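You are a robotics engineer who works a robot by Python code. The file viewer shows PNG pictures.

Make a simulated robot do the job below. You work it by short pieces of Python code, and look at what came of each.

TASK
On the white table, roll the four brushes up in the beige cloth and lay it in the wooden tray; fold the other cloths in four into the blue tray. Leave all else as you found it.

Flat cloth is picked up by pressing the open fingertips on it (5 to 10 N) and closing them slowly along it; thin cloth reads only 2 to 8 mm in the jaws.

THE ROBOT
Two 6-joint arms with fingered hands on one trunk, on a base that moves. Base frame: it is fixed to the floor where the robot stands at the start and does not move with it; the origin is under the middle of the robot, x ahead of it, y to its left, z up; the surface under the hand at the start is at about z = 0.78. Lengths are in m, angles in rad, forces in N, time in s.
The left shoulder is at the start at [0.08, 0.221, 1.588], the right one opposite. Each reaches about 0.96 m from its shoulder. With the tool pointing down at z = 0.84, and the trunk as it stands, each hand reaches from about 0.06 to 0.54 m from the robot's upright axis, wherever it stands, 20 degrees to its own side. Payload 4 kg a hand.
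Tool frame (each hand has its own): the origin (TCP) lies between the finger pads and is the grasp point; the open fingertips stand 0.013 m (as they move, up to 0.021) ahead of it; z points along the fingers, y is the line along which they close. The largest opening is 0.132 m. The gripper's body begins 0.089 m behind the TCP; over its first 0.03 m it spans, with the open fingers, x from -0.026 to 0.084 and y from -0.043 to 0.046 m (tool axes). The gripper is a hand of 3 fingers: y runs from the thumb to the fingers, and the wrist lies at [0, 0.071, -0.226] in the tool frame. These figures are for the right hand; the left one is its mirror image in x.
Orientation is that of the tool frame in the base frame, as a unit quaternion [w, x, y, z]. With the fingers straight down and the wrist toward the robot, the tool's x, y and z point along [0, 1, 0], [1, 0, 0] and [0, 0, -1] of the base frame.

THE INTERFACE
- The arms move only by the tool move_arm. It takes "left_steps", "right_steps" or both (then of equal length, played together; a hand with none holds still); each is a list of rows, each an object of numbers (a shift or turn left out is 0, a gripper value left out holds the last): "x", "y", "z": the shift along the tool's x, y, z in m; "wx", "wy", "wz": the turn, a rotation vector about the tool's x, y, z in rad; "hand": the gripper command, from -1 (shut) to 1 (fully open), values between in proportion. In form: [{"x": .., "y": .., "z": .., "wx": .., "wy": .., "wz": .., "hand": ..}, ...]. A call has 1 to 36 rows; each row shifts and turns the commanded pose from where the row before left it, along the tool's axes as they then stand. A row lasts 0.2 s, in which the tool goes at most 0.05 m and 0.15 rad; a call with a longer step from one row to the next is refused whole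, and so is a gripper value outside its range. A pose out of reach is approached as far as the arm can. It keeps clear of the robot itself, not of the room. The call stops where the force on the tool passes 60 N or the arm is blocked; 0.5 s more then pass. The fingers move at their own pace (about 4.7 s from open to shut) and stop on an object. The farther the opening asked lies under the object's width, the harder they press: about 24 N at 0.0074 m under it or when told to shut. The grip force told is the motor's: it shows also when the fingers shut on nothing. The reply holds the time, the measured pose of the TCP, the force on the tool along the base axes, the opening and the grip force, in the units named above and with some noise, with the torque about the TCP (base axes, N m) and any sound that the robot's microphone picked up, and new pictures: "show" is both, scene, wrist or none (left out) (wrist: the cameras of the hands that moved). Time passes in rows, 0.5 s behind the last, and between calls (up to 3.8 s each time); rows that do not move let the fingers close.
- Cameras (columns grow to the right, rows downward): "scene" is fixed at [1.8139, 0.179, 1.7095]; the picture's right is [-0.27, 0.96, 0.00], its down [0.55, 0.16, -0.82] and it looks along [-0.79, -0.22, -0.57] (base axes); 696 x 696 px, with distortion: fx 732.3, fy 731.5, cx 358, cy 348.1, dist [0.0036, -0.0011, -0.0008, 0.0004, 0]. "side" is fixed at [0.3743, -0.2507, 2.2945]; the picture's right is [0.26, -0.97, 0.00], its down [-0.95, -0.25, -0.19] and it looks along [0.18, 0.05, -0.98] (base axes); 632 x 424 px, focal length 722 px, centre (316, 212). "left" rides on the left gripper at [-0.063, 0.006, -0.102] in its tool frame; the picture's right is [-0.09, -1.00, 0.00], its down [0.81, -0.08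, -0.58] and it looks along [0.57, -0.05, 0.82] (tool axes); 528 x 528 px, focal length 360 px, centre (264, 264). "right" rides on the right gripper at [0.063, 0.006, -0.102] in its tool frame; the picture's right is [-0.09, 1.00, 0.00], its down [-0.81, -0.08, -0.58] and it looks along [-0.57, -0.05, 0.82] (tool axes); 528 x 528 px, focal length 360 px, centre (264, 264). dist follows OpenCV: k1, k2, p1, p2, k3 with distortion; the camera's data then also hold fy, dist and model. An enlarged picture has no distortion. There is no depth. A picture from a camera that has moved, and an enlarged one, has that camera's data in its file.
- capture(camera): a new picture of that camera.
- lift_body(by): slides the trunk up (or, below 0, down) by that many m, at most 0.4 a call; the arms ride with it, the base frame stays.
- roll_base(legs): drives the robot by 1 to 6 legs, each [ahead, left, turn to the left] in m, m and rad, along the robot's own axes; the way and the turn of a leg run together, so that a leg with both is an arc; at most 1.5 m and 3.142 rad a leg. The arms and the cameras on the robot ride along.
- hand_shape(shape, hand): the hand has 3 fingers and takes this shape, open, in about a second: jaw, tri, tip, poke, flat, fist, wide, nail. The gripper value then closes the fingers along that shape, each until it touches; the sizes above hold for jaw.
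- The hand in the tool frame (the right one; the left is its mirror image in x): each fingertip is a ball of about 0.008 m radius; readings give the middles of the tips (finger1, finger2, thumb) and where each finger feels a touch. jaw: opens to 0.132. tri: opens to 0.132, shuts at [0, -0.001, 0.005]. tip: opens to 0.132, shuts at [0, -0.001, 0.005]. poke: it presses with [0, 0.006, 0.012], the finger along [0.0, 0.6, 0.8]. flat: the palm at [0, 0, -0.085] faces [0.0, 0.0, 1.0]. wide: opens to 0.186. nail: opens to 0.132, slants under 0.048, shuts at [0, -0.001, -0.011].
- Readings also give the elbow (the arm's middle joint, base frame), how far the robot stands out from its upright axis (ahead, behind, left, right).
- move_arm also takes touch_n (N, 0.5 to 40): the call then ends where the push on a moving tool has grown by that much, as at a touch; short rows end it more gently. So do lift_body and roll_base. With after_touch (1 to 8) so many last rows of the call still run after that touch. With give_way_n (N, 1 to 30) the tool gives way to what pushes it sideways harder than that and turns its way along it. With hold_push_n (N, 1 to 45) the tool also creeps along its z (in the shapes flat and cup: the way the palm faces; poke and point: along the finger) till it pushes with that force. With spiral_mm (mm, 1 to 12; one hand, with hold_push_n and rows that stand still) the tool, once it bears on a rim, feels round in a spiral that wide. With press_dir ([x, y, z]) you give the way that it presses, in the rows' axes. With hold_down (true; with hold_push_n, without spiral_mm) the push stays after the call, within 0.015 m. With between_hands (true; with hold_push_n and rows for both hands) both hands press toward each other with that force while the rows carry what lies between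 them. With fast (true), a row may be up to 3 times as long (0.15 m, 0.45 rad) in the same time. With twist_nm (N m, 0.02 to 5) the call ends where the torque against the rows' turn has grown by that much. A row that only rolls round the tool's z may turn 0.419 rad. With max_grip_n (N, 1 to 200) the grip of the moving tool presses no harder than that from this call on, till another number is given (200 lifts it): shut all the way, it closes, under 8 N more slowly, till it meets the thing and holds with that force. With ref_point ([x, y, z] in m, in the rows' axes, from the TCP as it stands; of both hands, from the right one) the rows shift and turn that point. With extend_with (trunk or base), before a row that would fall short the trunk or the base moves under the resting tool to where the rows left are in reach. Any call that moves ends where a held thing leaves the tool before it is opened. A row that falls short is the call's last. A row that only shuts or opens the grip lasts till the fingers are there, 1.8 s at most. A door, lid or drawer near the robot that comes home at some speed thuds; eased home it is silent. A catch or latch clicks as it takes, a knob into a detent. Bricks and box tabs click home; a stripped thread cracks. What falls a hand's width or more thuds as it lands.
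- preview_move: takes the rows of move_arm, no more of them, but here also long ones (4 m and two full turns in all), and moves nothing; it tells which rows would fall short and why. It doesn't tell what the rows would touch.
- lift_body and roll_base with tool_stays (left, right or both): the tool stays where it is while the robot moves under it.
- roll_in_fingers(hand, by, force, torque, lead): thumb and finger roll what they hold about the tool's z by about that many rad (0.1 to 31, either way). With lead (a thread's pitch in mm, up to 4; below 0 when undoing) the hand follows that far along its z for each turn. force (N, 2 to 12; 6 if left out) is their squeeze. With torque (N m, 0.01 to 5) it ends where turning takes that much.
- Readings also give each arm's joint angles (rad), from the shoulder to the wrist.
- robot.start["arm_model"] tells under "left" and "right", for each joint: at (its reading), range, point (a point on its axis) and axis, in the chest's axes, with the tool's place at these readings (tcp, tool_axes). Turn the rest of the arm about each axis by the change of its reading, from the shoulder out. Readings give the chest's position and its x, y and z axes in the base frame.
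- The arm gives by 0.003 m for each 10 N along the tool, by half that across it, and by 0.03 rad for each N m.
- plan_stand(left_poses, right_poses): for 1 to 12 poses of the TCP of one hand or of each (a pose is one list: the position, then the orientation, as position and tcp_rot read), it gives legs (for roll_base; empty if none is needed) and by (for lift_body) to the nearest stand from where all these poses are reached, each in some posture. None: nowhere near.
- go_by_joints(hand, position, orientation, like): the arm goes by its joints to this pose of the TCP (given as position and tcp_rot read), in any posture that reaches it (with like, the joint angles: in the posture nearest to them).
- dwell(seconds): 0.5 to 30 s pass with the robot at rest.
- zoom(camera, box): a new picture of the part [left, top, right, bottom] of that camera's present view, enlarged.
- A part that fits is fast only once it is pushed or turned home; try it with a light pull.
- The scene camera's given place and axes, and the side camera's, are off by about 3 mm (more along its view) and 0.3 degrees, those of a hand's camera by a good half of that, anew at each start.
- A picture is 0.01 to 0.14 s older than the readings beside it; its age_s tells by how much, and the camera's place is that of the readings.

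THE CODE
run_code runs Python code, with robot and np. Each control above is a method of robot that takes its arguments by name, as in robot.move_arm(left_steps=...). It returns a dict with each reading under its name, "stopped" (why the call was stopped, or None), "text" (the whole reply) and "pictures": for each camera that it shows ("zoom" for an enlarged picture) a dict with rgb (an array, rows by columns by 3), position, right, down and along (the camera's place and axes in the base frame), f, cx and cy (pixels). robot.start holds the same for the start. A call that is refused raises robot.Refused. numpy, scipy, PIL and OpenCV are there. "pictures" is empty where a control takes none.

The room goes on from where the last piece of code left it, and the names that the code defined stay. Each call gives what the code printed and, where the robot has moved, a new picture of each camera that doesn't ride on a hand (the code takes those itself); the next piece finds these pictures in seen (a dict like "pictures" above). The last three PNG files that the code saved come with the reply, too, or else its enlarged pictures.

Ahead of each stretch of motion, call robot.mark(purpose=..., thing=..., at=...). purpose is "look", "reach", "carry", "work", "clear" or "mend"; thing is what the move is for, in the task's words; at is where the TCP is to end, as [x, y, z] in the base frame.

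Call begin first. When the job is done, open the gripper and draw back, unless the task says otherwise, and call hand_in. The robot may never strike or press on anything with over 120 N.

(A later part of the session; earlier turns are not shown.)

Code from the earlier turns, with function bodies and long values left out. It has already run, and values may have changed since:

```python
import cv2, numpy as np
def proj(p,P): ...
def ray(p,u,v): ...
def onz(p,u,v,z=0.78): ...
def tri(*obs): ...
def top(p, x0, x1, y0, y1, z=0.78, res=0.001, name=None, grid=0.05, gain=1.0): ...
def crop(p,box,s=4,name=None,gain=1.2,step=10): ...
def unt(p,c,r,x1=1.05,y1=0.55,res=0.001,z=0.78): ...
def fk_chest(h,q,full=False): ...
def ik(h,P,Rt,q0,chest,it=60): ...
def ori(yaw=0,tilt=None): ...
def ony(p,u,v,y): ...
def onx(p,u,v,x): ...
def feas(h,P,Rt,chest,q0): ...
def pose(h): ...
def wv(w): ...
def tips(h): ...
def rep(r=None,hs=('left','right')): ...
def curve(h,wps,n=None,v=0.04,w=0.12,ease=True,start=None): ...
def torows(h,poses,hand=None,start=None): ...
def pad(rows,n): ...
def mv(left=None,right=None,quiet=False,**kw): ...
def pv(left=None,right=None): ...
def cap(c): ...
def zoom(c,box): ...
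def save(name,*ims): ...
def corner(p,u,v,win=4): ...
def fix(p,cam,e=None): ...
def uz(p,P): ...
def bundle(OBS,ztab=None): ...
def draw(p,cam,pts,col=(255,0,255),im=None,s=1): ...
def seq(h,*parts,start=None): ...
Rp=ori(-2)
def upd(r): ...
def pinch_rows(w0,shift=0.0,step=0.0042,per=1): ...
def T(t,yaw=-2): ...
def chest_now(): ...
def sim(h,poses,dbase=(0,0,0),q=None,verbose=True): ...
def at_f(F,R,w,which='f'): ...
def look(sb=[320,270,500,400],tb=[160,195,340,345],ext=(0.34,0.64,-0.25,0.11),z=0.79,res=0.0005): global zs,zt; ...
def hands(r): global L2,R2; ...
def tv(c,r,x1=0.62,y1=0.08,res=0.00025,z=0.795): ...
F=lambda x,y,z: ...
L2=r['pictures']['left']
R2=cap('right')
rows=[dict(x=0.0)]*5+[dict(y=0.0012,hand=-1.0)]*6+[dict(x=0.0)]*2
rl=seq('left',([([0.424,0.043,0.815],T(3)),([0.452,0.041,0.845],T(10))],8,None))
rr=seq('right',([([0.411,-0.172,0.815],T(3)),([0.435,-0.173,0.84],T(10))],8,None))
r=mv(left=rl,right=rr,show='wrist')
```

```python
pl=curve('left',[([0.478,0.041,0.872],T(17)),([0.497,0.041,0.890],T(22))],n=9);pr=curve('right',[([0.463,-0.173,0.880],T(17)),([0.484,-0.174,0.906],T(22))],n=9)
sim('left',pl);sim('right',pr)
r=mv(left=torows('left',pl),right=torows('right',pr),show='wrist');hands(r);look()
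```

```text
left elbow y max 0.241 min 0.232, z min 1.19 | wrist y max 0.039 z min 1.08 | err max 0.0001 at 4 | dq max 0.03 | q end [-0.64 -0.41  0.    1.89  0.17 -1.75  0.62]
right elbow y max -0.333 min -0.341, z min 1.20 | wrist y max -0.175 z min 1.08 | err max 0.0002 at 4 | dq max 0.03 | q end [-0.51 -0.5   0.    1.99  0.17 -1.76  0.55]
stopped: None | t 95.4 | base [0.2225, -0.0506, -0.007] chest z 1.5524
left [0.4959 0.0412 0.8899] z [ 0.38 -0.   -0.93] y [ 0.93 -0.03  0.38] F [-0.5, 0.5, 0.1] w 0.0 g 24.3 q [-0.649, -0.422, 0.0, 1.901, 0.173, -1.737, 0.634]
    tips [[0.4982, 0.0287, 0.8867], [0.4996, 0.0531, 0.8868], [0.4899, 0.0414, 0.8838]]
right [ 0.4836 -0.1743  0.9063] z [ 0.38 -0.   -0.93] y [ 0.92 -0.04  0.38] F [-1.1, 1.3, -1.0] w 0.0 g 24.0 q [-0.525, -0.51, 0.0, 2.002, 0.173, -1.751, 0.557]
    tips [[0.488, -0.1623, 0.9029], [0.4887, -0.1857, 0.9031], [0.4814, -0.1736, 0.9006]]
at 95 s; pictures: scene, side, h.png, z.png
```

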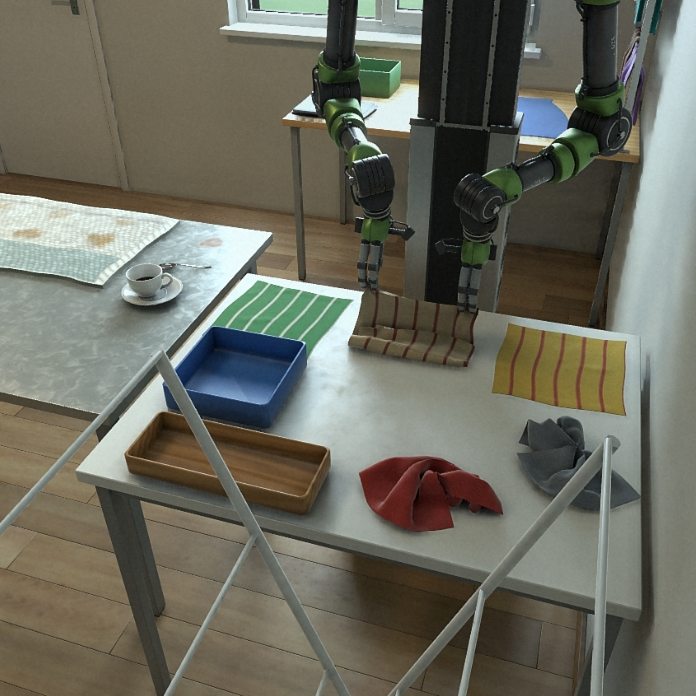

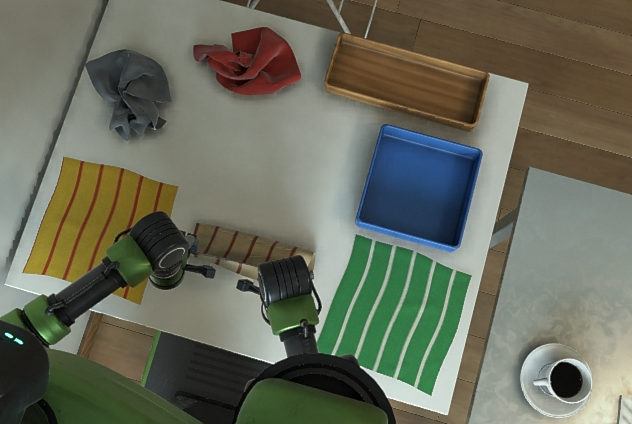

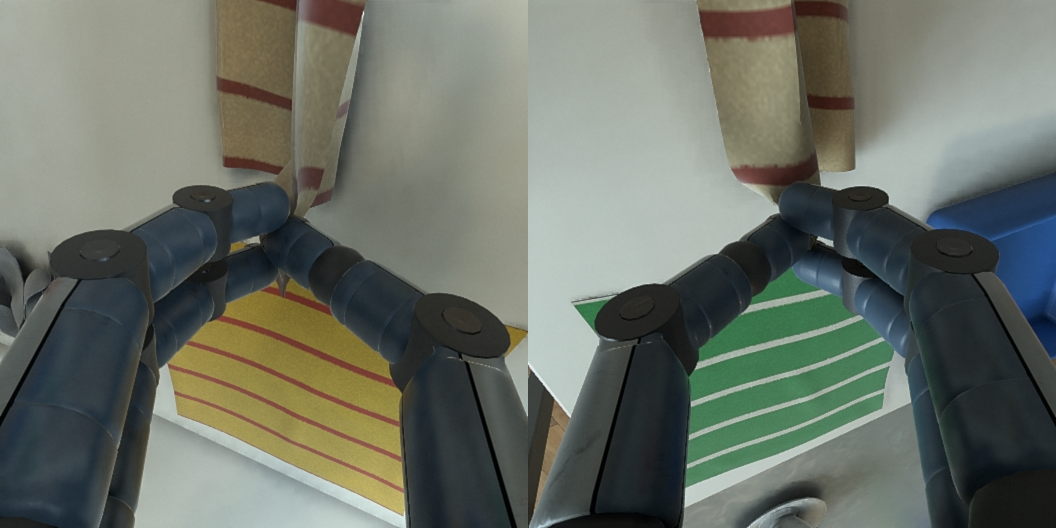

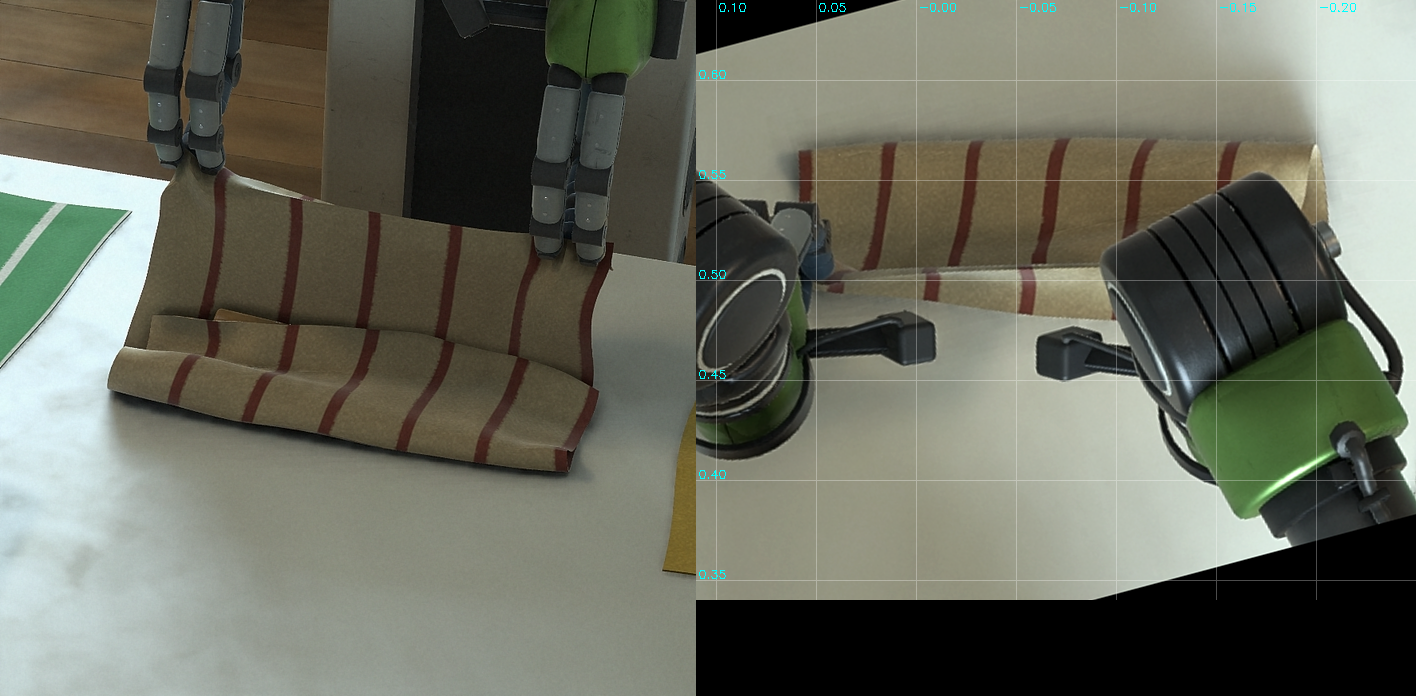

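```python
zs=zoom('scene',[340,300,420,370]);z2=zoom('scene',[410,305,490,375])
save('z.png',np.clip(zs['rgb']*1.5,0,255).astype(np.uint8),np.clip(z2['rgb']*1.5,0,255).astype(np.uint8))
```

```text
at 95 s; pictures: z.png
```

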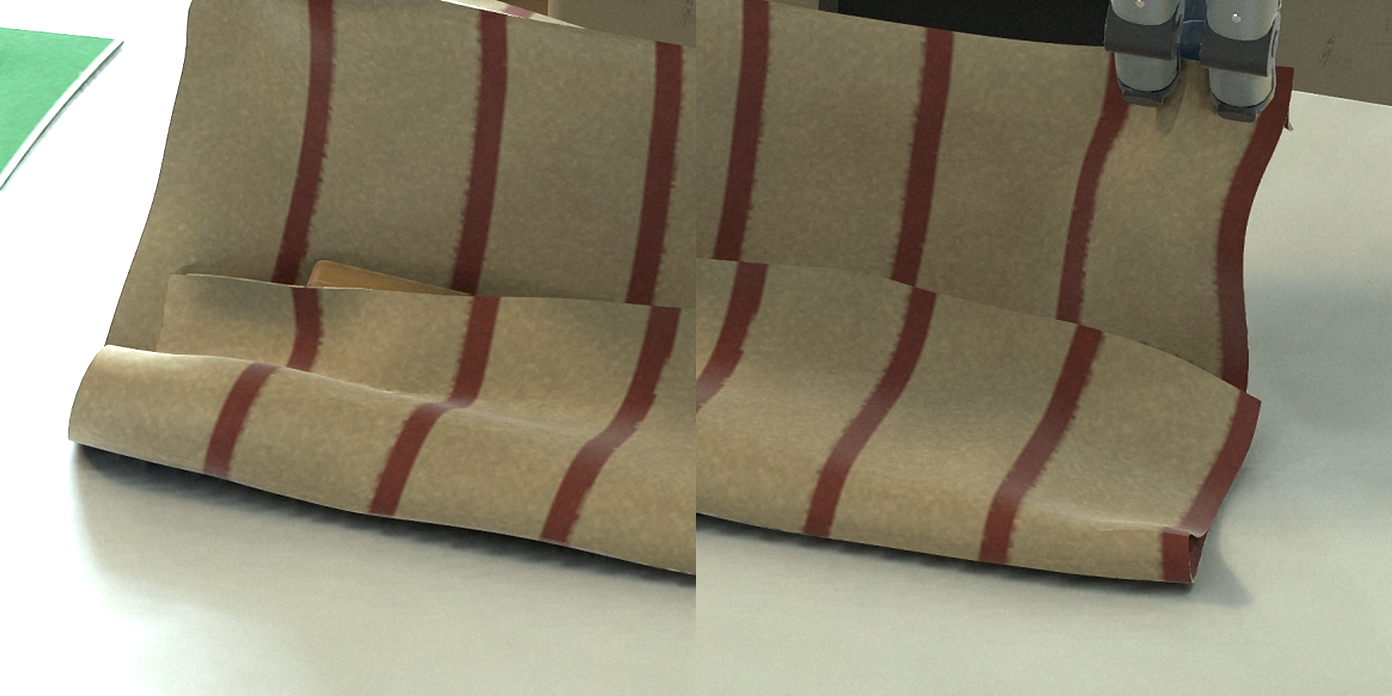

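```python
pl=curve('left',[([0.535,0.040,0.893],T(22)),([0.575,0.039,0.873],T(18))],n=10);pr=curve('right',[([0.53,-0.175,0.912],T(23)),([0.578,-0.176,0.890],T(21))],n=10)
sim('left',pl);sim('right',pr)
r=mv(left=torows('left',pl),right=torows('right',pr),show='wrist');hands(r);look(ext=(0.40,0.70,-0.25,0.11),tb=[165,180,345,320])
```

```text
left elbow y max 0.239 min 0.187, z min 1.18 | wrist y max 0.039 z min 1.11 | err max 0.0002 at 3 | dq max 0.04 | q end [-0.46 -0.19  0.    1.67  0.15 -1.84  0.44]
right elbow y max -0.289 min -0.338, z min 1.18 | wrist y max -0.176 z min 1.13 | err max 0.0002 at 0 | dq max 0.04 | q end [-0.34 -0.26  0.    1.78  0.13 -1.83  0.37]
stopped: None | t 98.0 | base [0.2225, -0.0506, -0.007] chest z 1.5524
left [0.5759 0.0387 0.8727] z [ 0.31  0.   -0.95] y [ 0.95 -0.03  0.31] F [-0.6, 0.3, 0.7] w 0.0 g 23.7 q [-0.461, -0.195, 0.0, 1.679, 0.154, -1.834, 0.452]
    tips [[0.5779, 0.0262, 0.8693], [0.5794, 0.0506, 0.8693], [0.5694, 0.039, 0.867]]
right [ 0.5788 -0.1758  0.8896] z [ 0.36 -0.   -0.93] y [ 0.93 -0.03  0.36] F [-0.8, 1.0, -0.5] w 0.0 g 23.9 q [-0.344, -0.264, 0.0, 1.785, 0.131, -1.827, 0.38]
    tips [[0.5831, -0.1638, 0.8861], [0.5838, -0.1872, 0.8863], [0.5765, -0.1751, 0.8839]]
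at 98 s; pictures: scene, side, h.png, z.png
```

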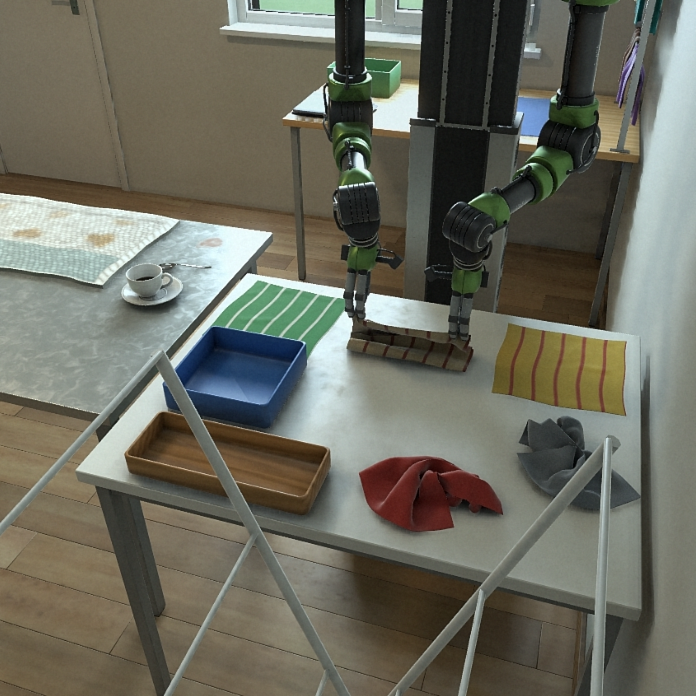

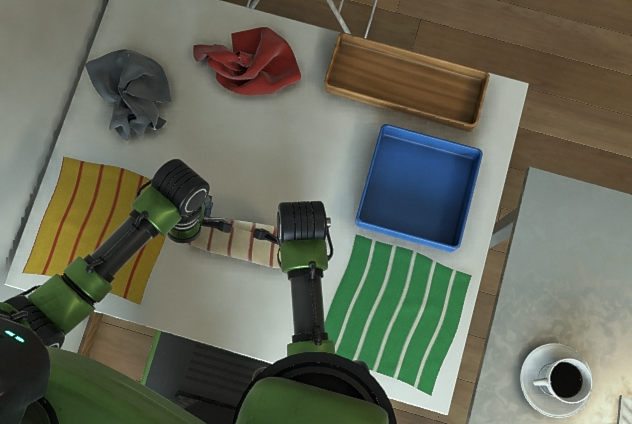

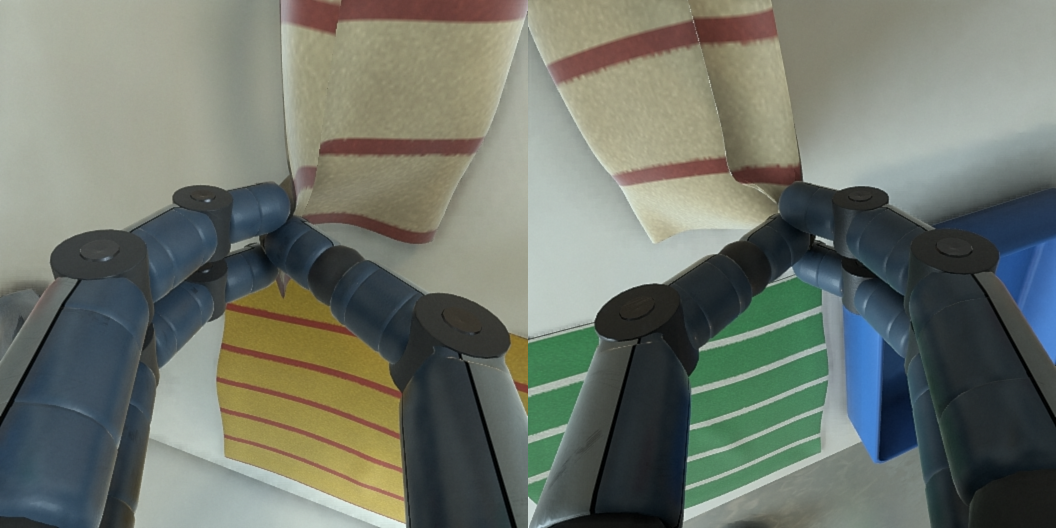

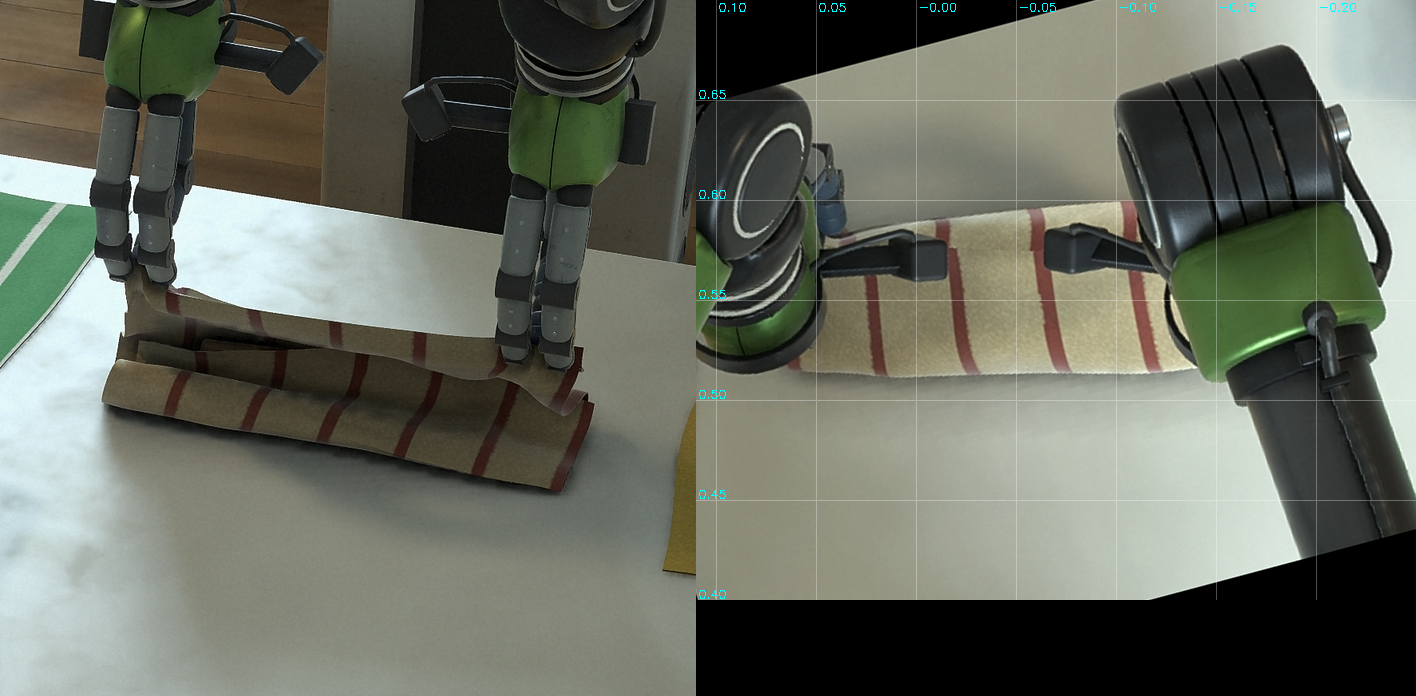

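```python
robot.mark(purpose='work',thing='beige cloth',at=[0.612,0.038,0.802])
pl=curve('left',[([0.602,0.038,0.842],T(8)),([0.612,0.038,0.803],T(-5))],n=11);pr=curve('right',[([0.614,-0.177,0.85],T(10)),([0.624,-0.177,0.803],T(-5))],n=11)
sim('left',pl);sim('right',pr)
r=mv(left=torows('left',pl),right=torows('right',pr),show='wrist');hands(r);look(ext=(0.40,0.70,-0.25,0.11),tb=[165,180,345,320])
```

```text
left elbow y max 0.183 min 0.131, z min 1.18 | wrist y max 0.036 z min 1.02 | err max 0.0000 at 8 | dq max 0.09 | q end [-0.32  0.25  0.    0.89  0.22 -1.9   0.28]
right elbow y max -0.242 min -0.284, z min 1.18 | wrist y max -0.178 z min 1.02 | err max 0.0000 at 8 | dq max 0.10 | q end [-0.22  0.25  0.    0.88  0.18 -1.9   0.24]
stopped: None | t 100.9 | base [0.2225, -0.0506, -0.007] chest z 1.5524
left [0.6118 0.0383 0.8026] z [-0.09  0.   -1.  ] y [ 1.   -0.04 -0.09] F [-0.3, -0.9, 0.0] w 0.0 g 23.7 q [-0.325, 0.23, 0.0, 0.922, 0.22, -1.906, 0.284]
    tips [[0.6124, 0.0263, 0.7985], [0.6138, 0.0502, 0.7981], [0.6032, 0.0383, 0.8017]]
right [ 0.6229 -0.177   0.8024] z [-0.09  0.01 -1.  ] y [ 1.   -0.04 -0.09] F [-0.4, 0.6, 0.8] w 0.0 g 23.8 q [-0.218, 0.234, 0.0, 0.915, 0.188, -1.913, 0.239]
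    tips [[0.6252, -0.165, 0.7974], [0.6259, -0.1884, 0.7971], [0.618, -0.1765, 0.8003]]
at 101 s; pictures: scene, side, h.png, z.png
```

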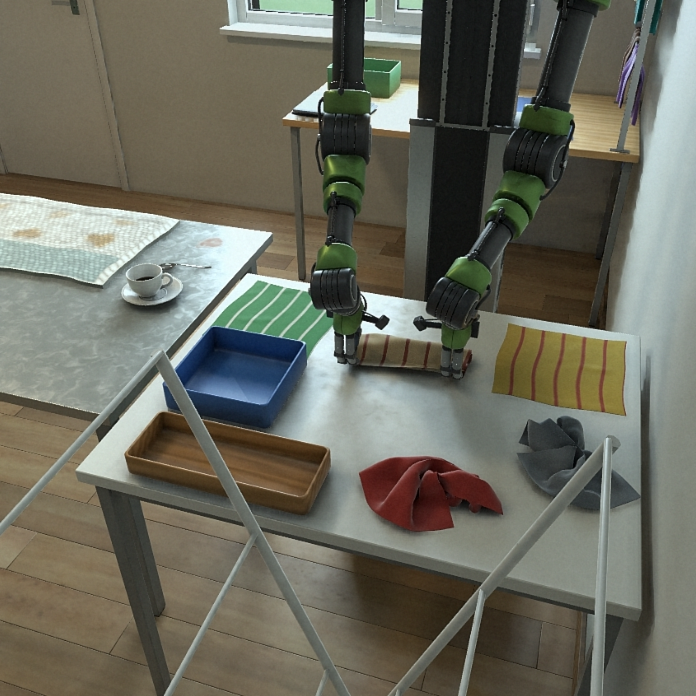

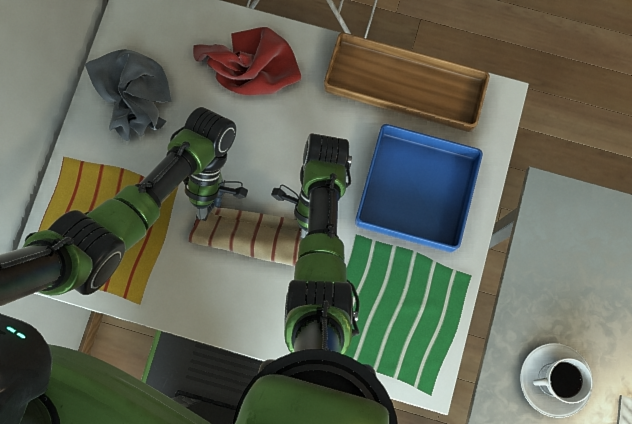

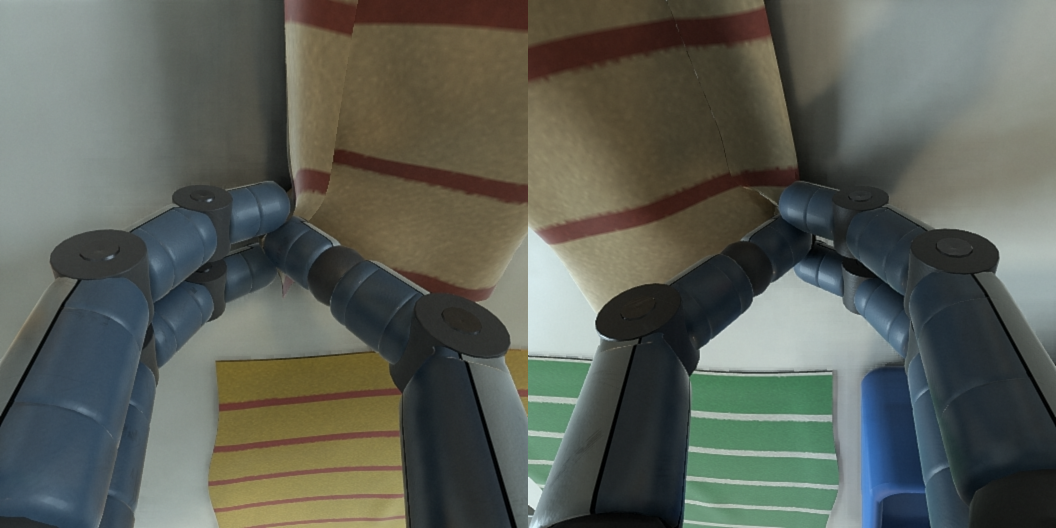

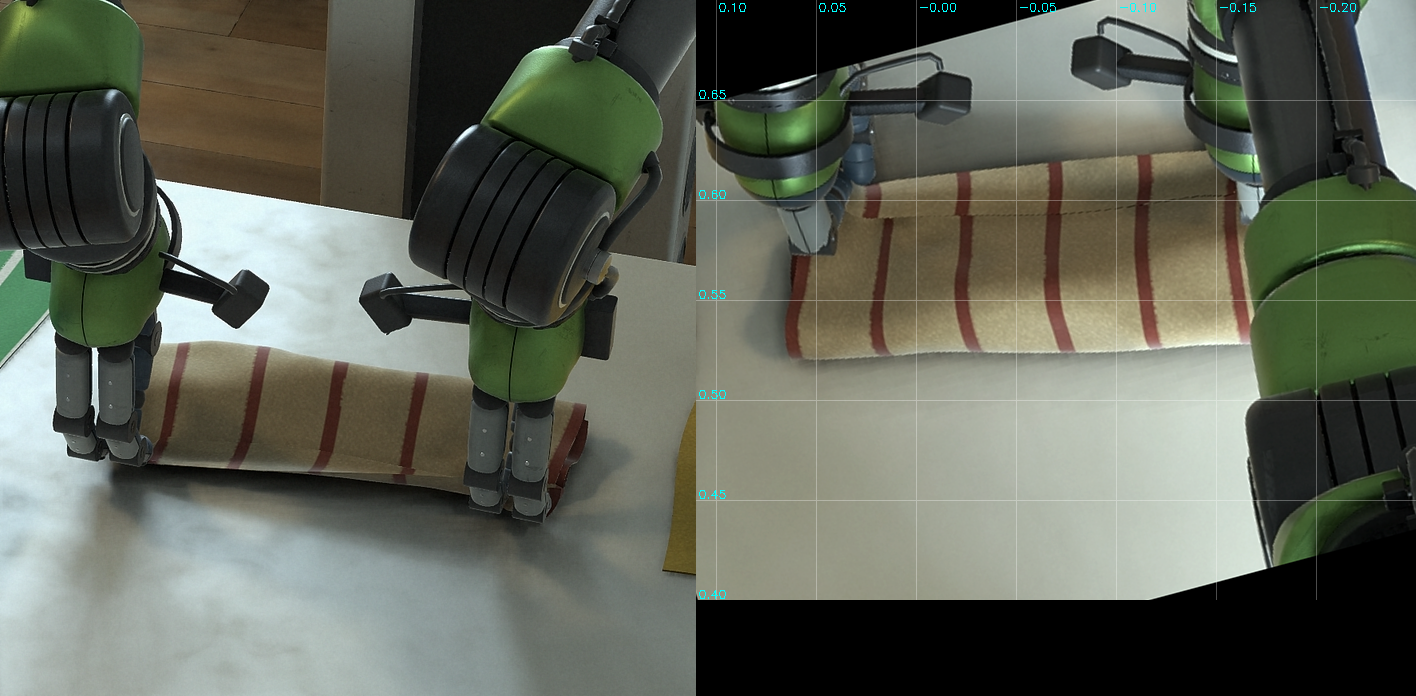

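```python
fz=fix(zs,'scene')
for u,v in [(180,343),(220,341),(262,347),(340,362),(422,372),(460,378)]:
    print([onx(fz,u,v,x) for x in (0.53,0.54)])
print('lower edge',onz(fz,400,483,0.783),onz(fz,460,492,0.783))
z1_=zoom('scene',[425,325,490,390]);z2_=zoom('side',[180,200,260,265])
save('z.png',np.clip(z1_['rgb']*1.6,0,255).astype(np.uint8),np.clip(z2_['rgb']*1.3,0,255).astype(np.uint8))
```

```text
[array([ 0.53  , -0.1695,  0.8034]), array([ 0.54  , -0.1668,  0.8105])]
[array([ 0.53  , -0.1461,  0.8093]), array([ 0.54  , -0.1436,  0.8163])]
[array([ 0.53  , -0.1216,  0.8098]), array([ 0.54  , -0.1193,  0.8168])]
[array([ 0.53  , -0.0765,  0.8083]), array([ 0.54  , -0.0745,  0.8153])]
[array([ 0.53  , -0.0299,  0.8105]), array([ 0.54  , -0.0282,  0.8175])]
[array([ 0.53  , -0.0084,  0.8106]), array([ 0.54  , -0.007 ,  0.8176])]
lower edge [ 0.5978 -0.0265  0.783 ] [0.5966 0.0063 0.783 ]
at 101 s; pictures: z.png
```

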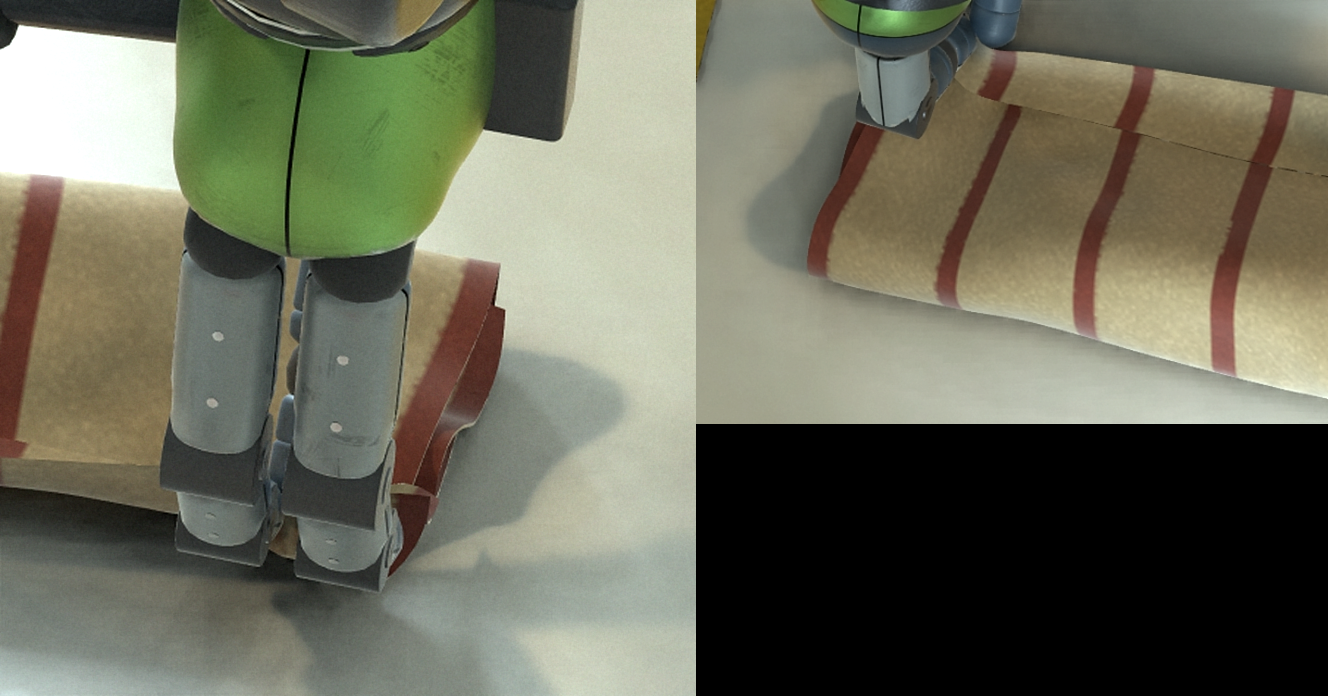

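```python
robot.mark(purpose='work',thing='beige cloth',at=[0.63,0.038,0.88])
pl=curve('left',[([0.604,0.038,0.84],T(8)),([0.600,0.038,0.868],T(16)),([0.628,0.038,0.882],T(18))],n=14);pr=curve('right',[([0.616,-0.177,0.845],T(8)),([0.610,-0.177,0.877],T(17)),([0.636,-0.177,0.890],T(20))],n=14)
sim('left',pl);sim('right',pr)
r=mv(left=torows('left',pl),right=torows('right',pr),show='wrist');hands(r);look(sb=[325,290,495,410],ext=(0.40,0.70,-0.25,0.11),tb=[165,180,345,320])
```

```text
left elbow y max 0.174 min 0.133, z min 1.18 | wrist y max 0.036 z min 1.03 | err max 0.0001 at 12 | dq max 0.08 | q end [-0.39 -0.07  0.    1.58  0.13 -1.88  0.39]
right elbow y max -0.244 min -0.274, z min 1.18 | wrist y max -0.179 z min 1.03 | err max 0.0001 at 12 | dq max 0.08 | q end [-0.28 -0.11  0.    1.64  0.12 -1.87  0.32]
stopped: None | t 104.3 | base [0.2225, -0.0506, -0.007] chest z 1.5524
left [0.6283 0.0376 0.8819] z [ 0.31 -0.01 -0.95] y [ 0.95 -0.03  0.31] F [-0.6, 0.1, -0.1] w 0.0 g 24.4 q [-0.394, -0.075, 0.0, 1.59, 0.134, -1.876, 0.386]
    tips [[0.6301, 0.0256, 0.8782], [0.6318, 0.0495, 0.8785], [0.6218, 0.0378, 0.877]]
right [ 0.6362 -0.1772  0.8902] z [ 0.34 -0.   -0.94] y [ 0.94 -0.03  0.34] F [-0.9, 1.4, -0.4] w 0.0 g 24.4 q [-0.279, -0.11, 0.0, 1.649, 0.113, -1.873, 0.318]
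    tips [[0.6404, -0.1652, 0.8865], [0.6412, -0.1886, 0.8868], [0.6326, -0.1768, 0.8863]]
at 107 s; pictures: scene, side, h.png, z.png
```

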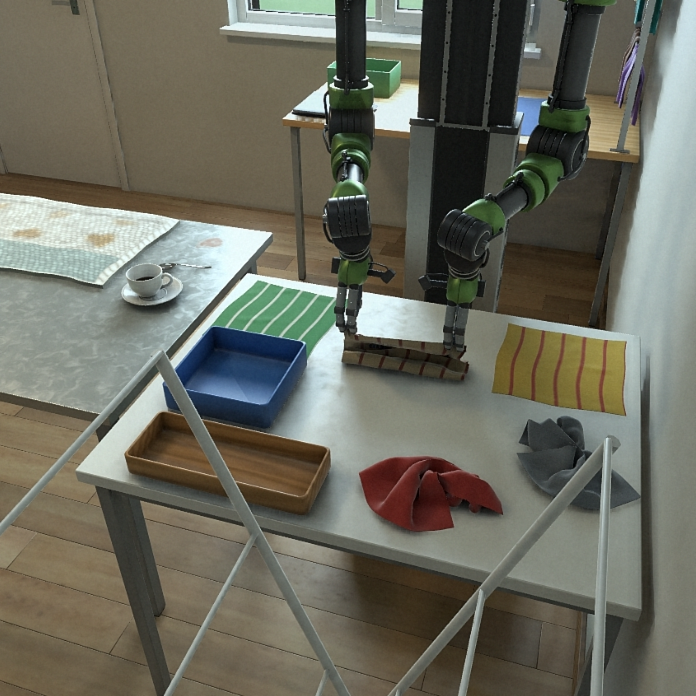

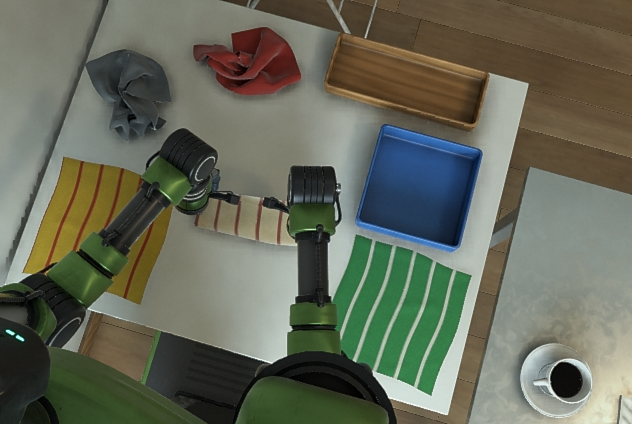

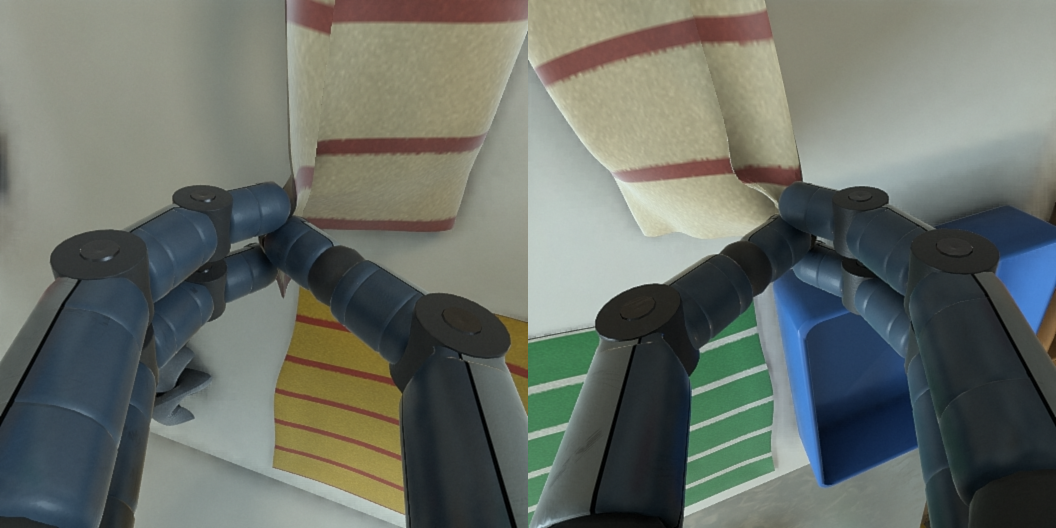

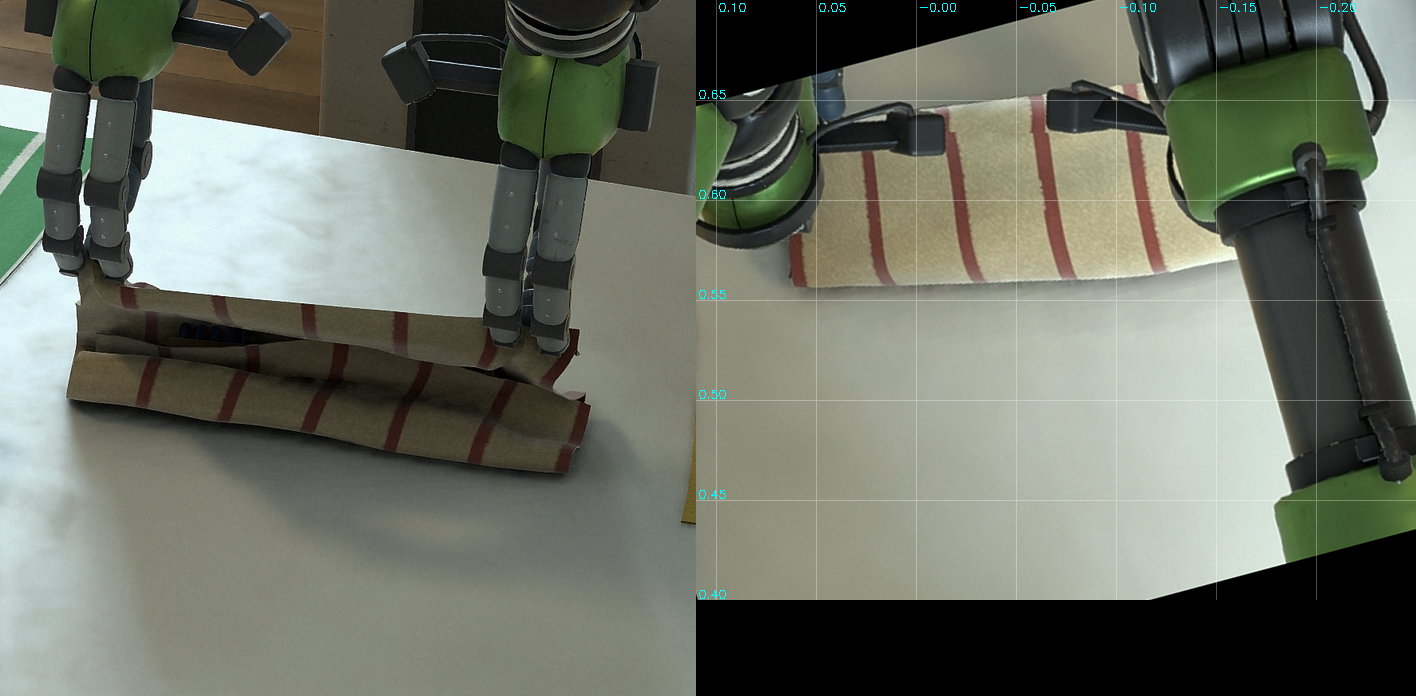

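```python
za=zoom('scene',[335,315,415,395]);zb=zoom('scene',[400,320,480,400])
g=lambda p,k=0.55:(255*(p['rgb']/255.)**k).astype(np.uint8)
save('z.png',g(za),g(zb))
fz=fix(zs,'scene');print('fold',[onz(fz,u,v,0.783) for u,v in[(67,397),(225,420),(310,432),(390,451),(568,474)]])
```

```text
fold [array([ 0.6193, -0.2003,  0.783 ]), array([ 0.6156, -0.1163,  0.783 ]), array([ 0.6133, -0.0719,  0.783 ]), array([ 0.6176, -0.0292,  0.783 ]), array([0.6112, 0.0608, 0.783 ])]
at 111 s; pictures: z.png
```

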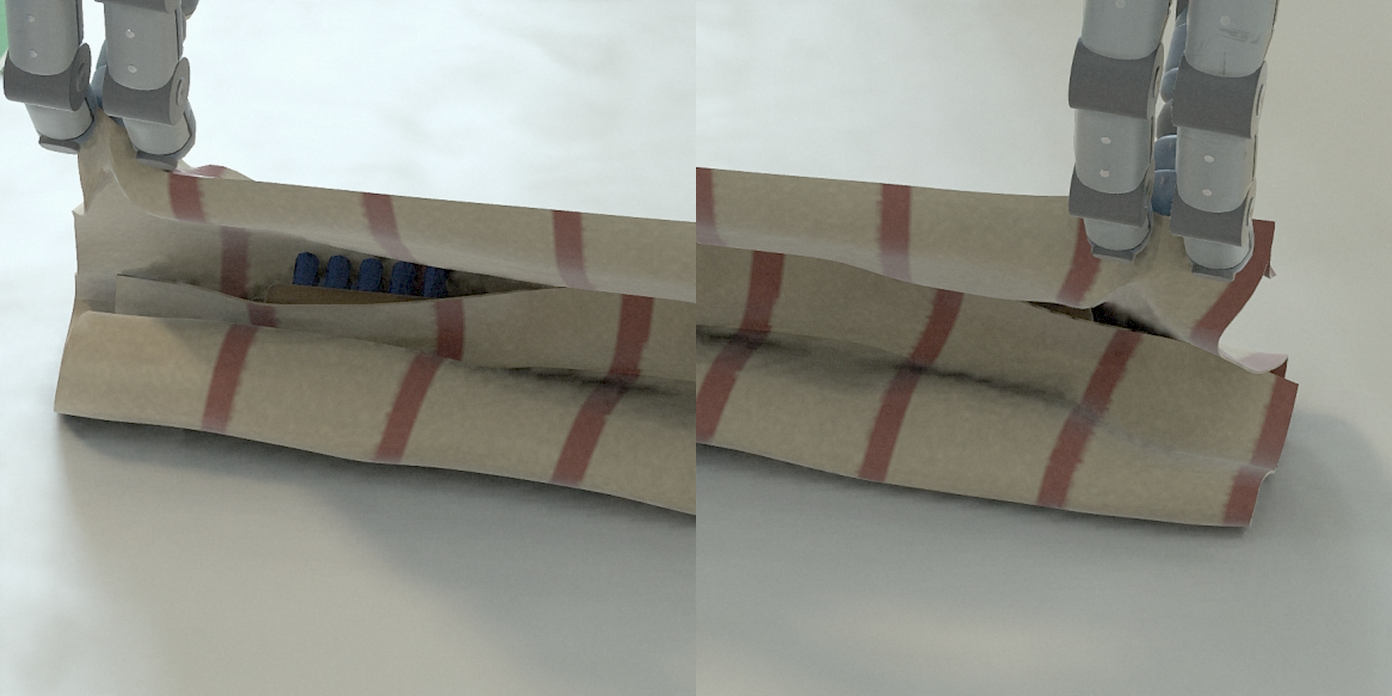

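```python
robot.mark(purpose='mend',thing='beige cloth',at=[0.45,0.042,0.805])
pl=curve('left',[([0.565,0.039,0.892],T(22)),([0.49,0.041,0.865],T(20)),([0.448,0.042,0.808],T(15))],n=16);pr=curve('right',[([0.575,-0.176,0.90],T(23)),([0.495,-0.174,0.868],T(18)),([0.452,-0.173,0.804],T(3))],n=16)
sim('left',pl);sim('right',pr)
r=mv(left=torows('left',pl),right=torows('right',pr),show='wrist');hands(r);look(sb=[325,290,495,410],ext=(0.40,0.70,-0.25,0.11),tb=[165,180,345,320])
```

```text
left elbow y max 0.243 min 0.171, z min 1.18 | wrist y max 0.040 z min 1.04 | err max 0.0002 at 14 | dq max 0.04 | q end [-0.7  -0.39  0.    1.63  0.26 -1.6   0.63]
right elbow y max -0.272 min -0.320, z min 1.18 | wrist y max -0.175 z min 1.03 | err max 0.0002 at 15 | dq max 0.05 | q end [-0.42 -0.31  0.    1.53  0.28 -1.81  0.44]
stopped: None | t 114.3 | base [0.2225, -0.0506, -0.007] chest z 1.5524
left [0.4483 0.0425 0.8083] z [ 0.26  0.   -0.97] y [ 0.96 -0.03  0.26] F [-0.2, 0.2, 0.7] w 0.0 g 23.4 q [-0.707, -0.393, 0.0, 1.634, 0.26, -1.59, 0.644]
    tips [[0.45, 0.0305, 0.8045], [0.4516, 0.0544, 0.8048], [0.4414, 0.0429, 0.8045]]
right [ 0.4521 -0.1724  0.8048] z [ 0.06  0.   -1.  ] y [ 1.   -0.04  0.06] F [-0.7, 0.5, 0.3] w 0.0 g 23.9 q [-0.428, -0.318, 0.0, 1.546, 0.279, -1.808, 0.44]
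    tips [[0.4551, -0.1604, 0.8002], [0.4559, -0.1838, 0.8001], [0.4485, -0.1719, 0.8016]]
at 114 s; pictures: scene, side, h.png, z.png
```

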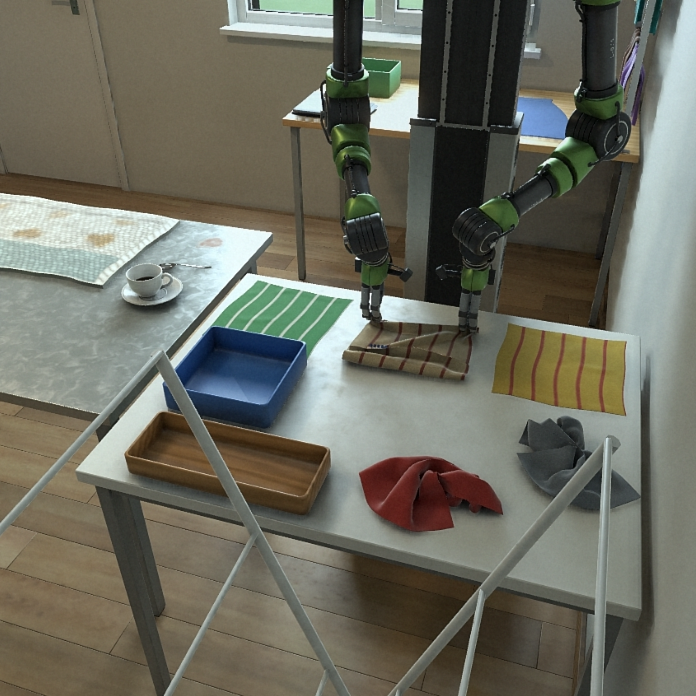

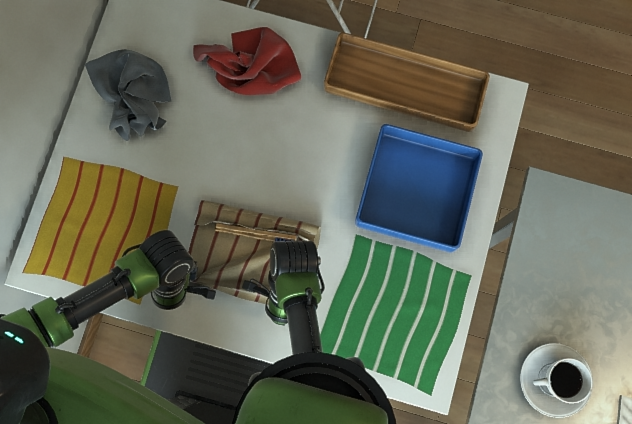

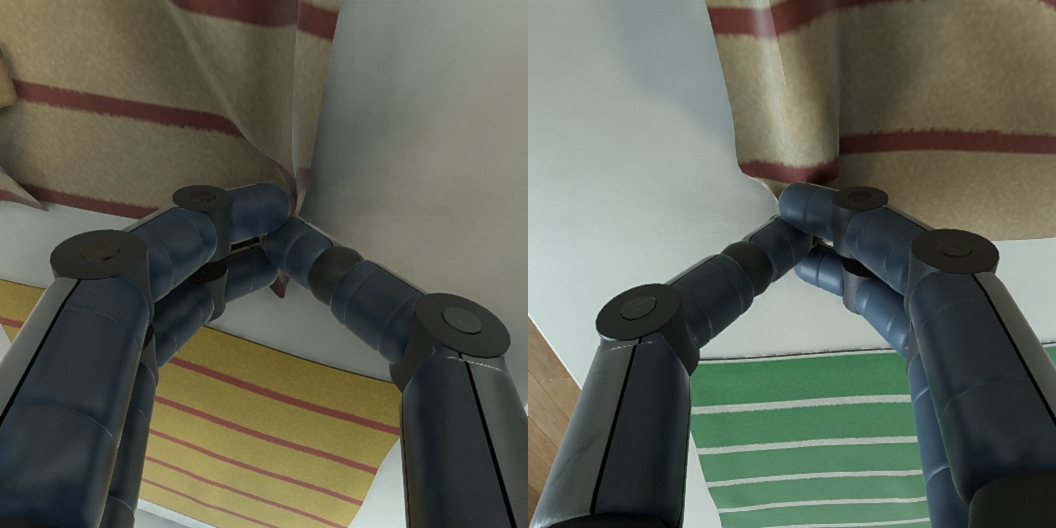

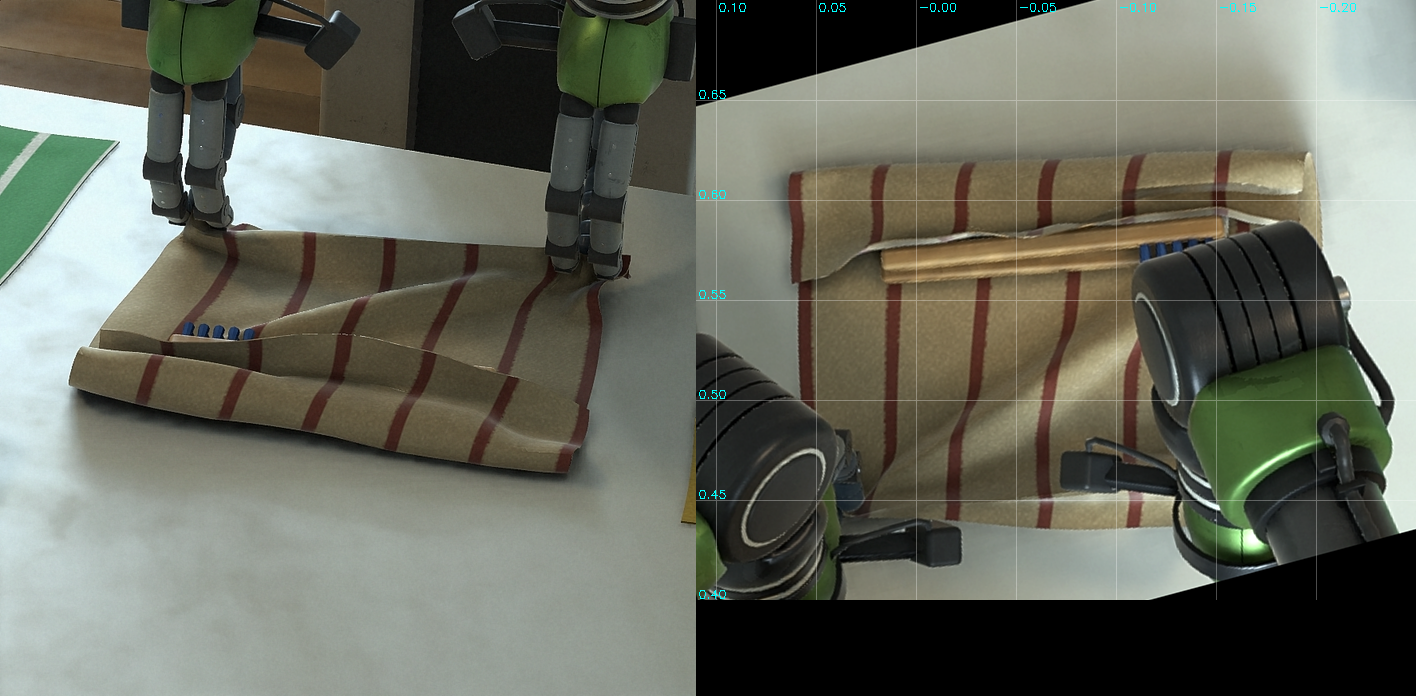

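```python
za=zoom('scene',[335,320,435,400]);zb=zoom('side',[190,195,325,260])
save('z.png',crop(dict(rgb=g(za,0.7)),[0,150,696,550],1.8,gain=1,step=20))
top(fix(zb,'side'),0.54,0.64,-0.22,0.08,z=0.805,res=0.00022,grid=0.02,gain=1.35,name='t.png');
```

```text
at 114 s; pictures: z.png, t.png
```

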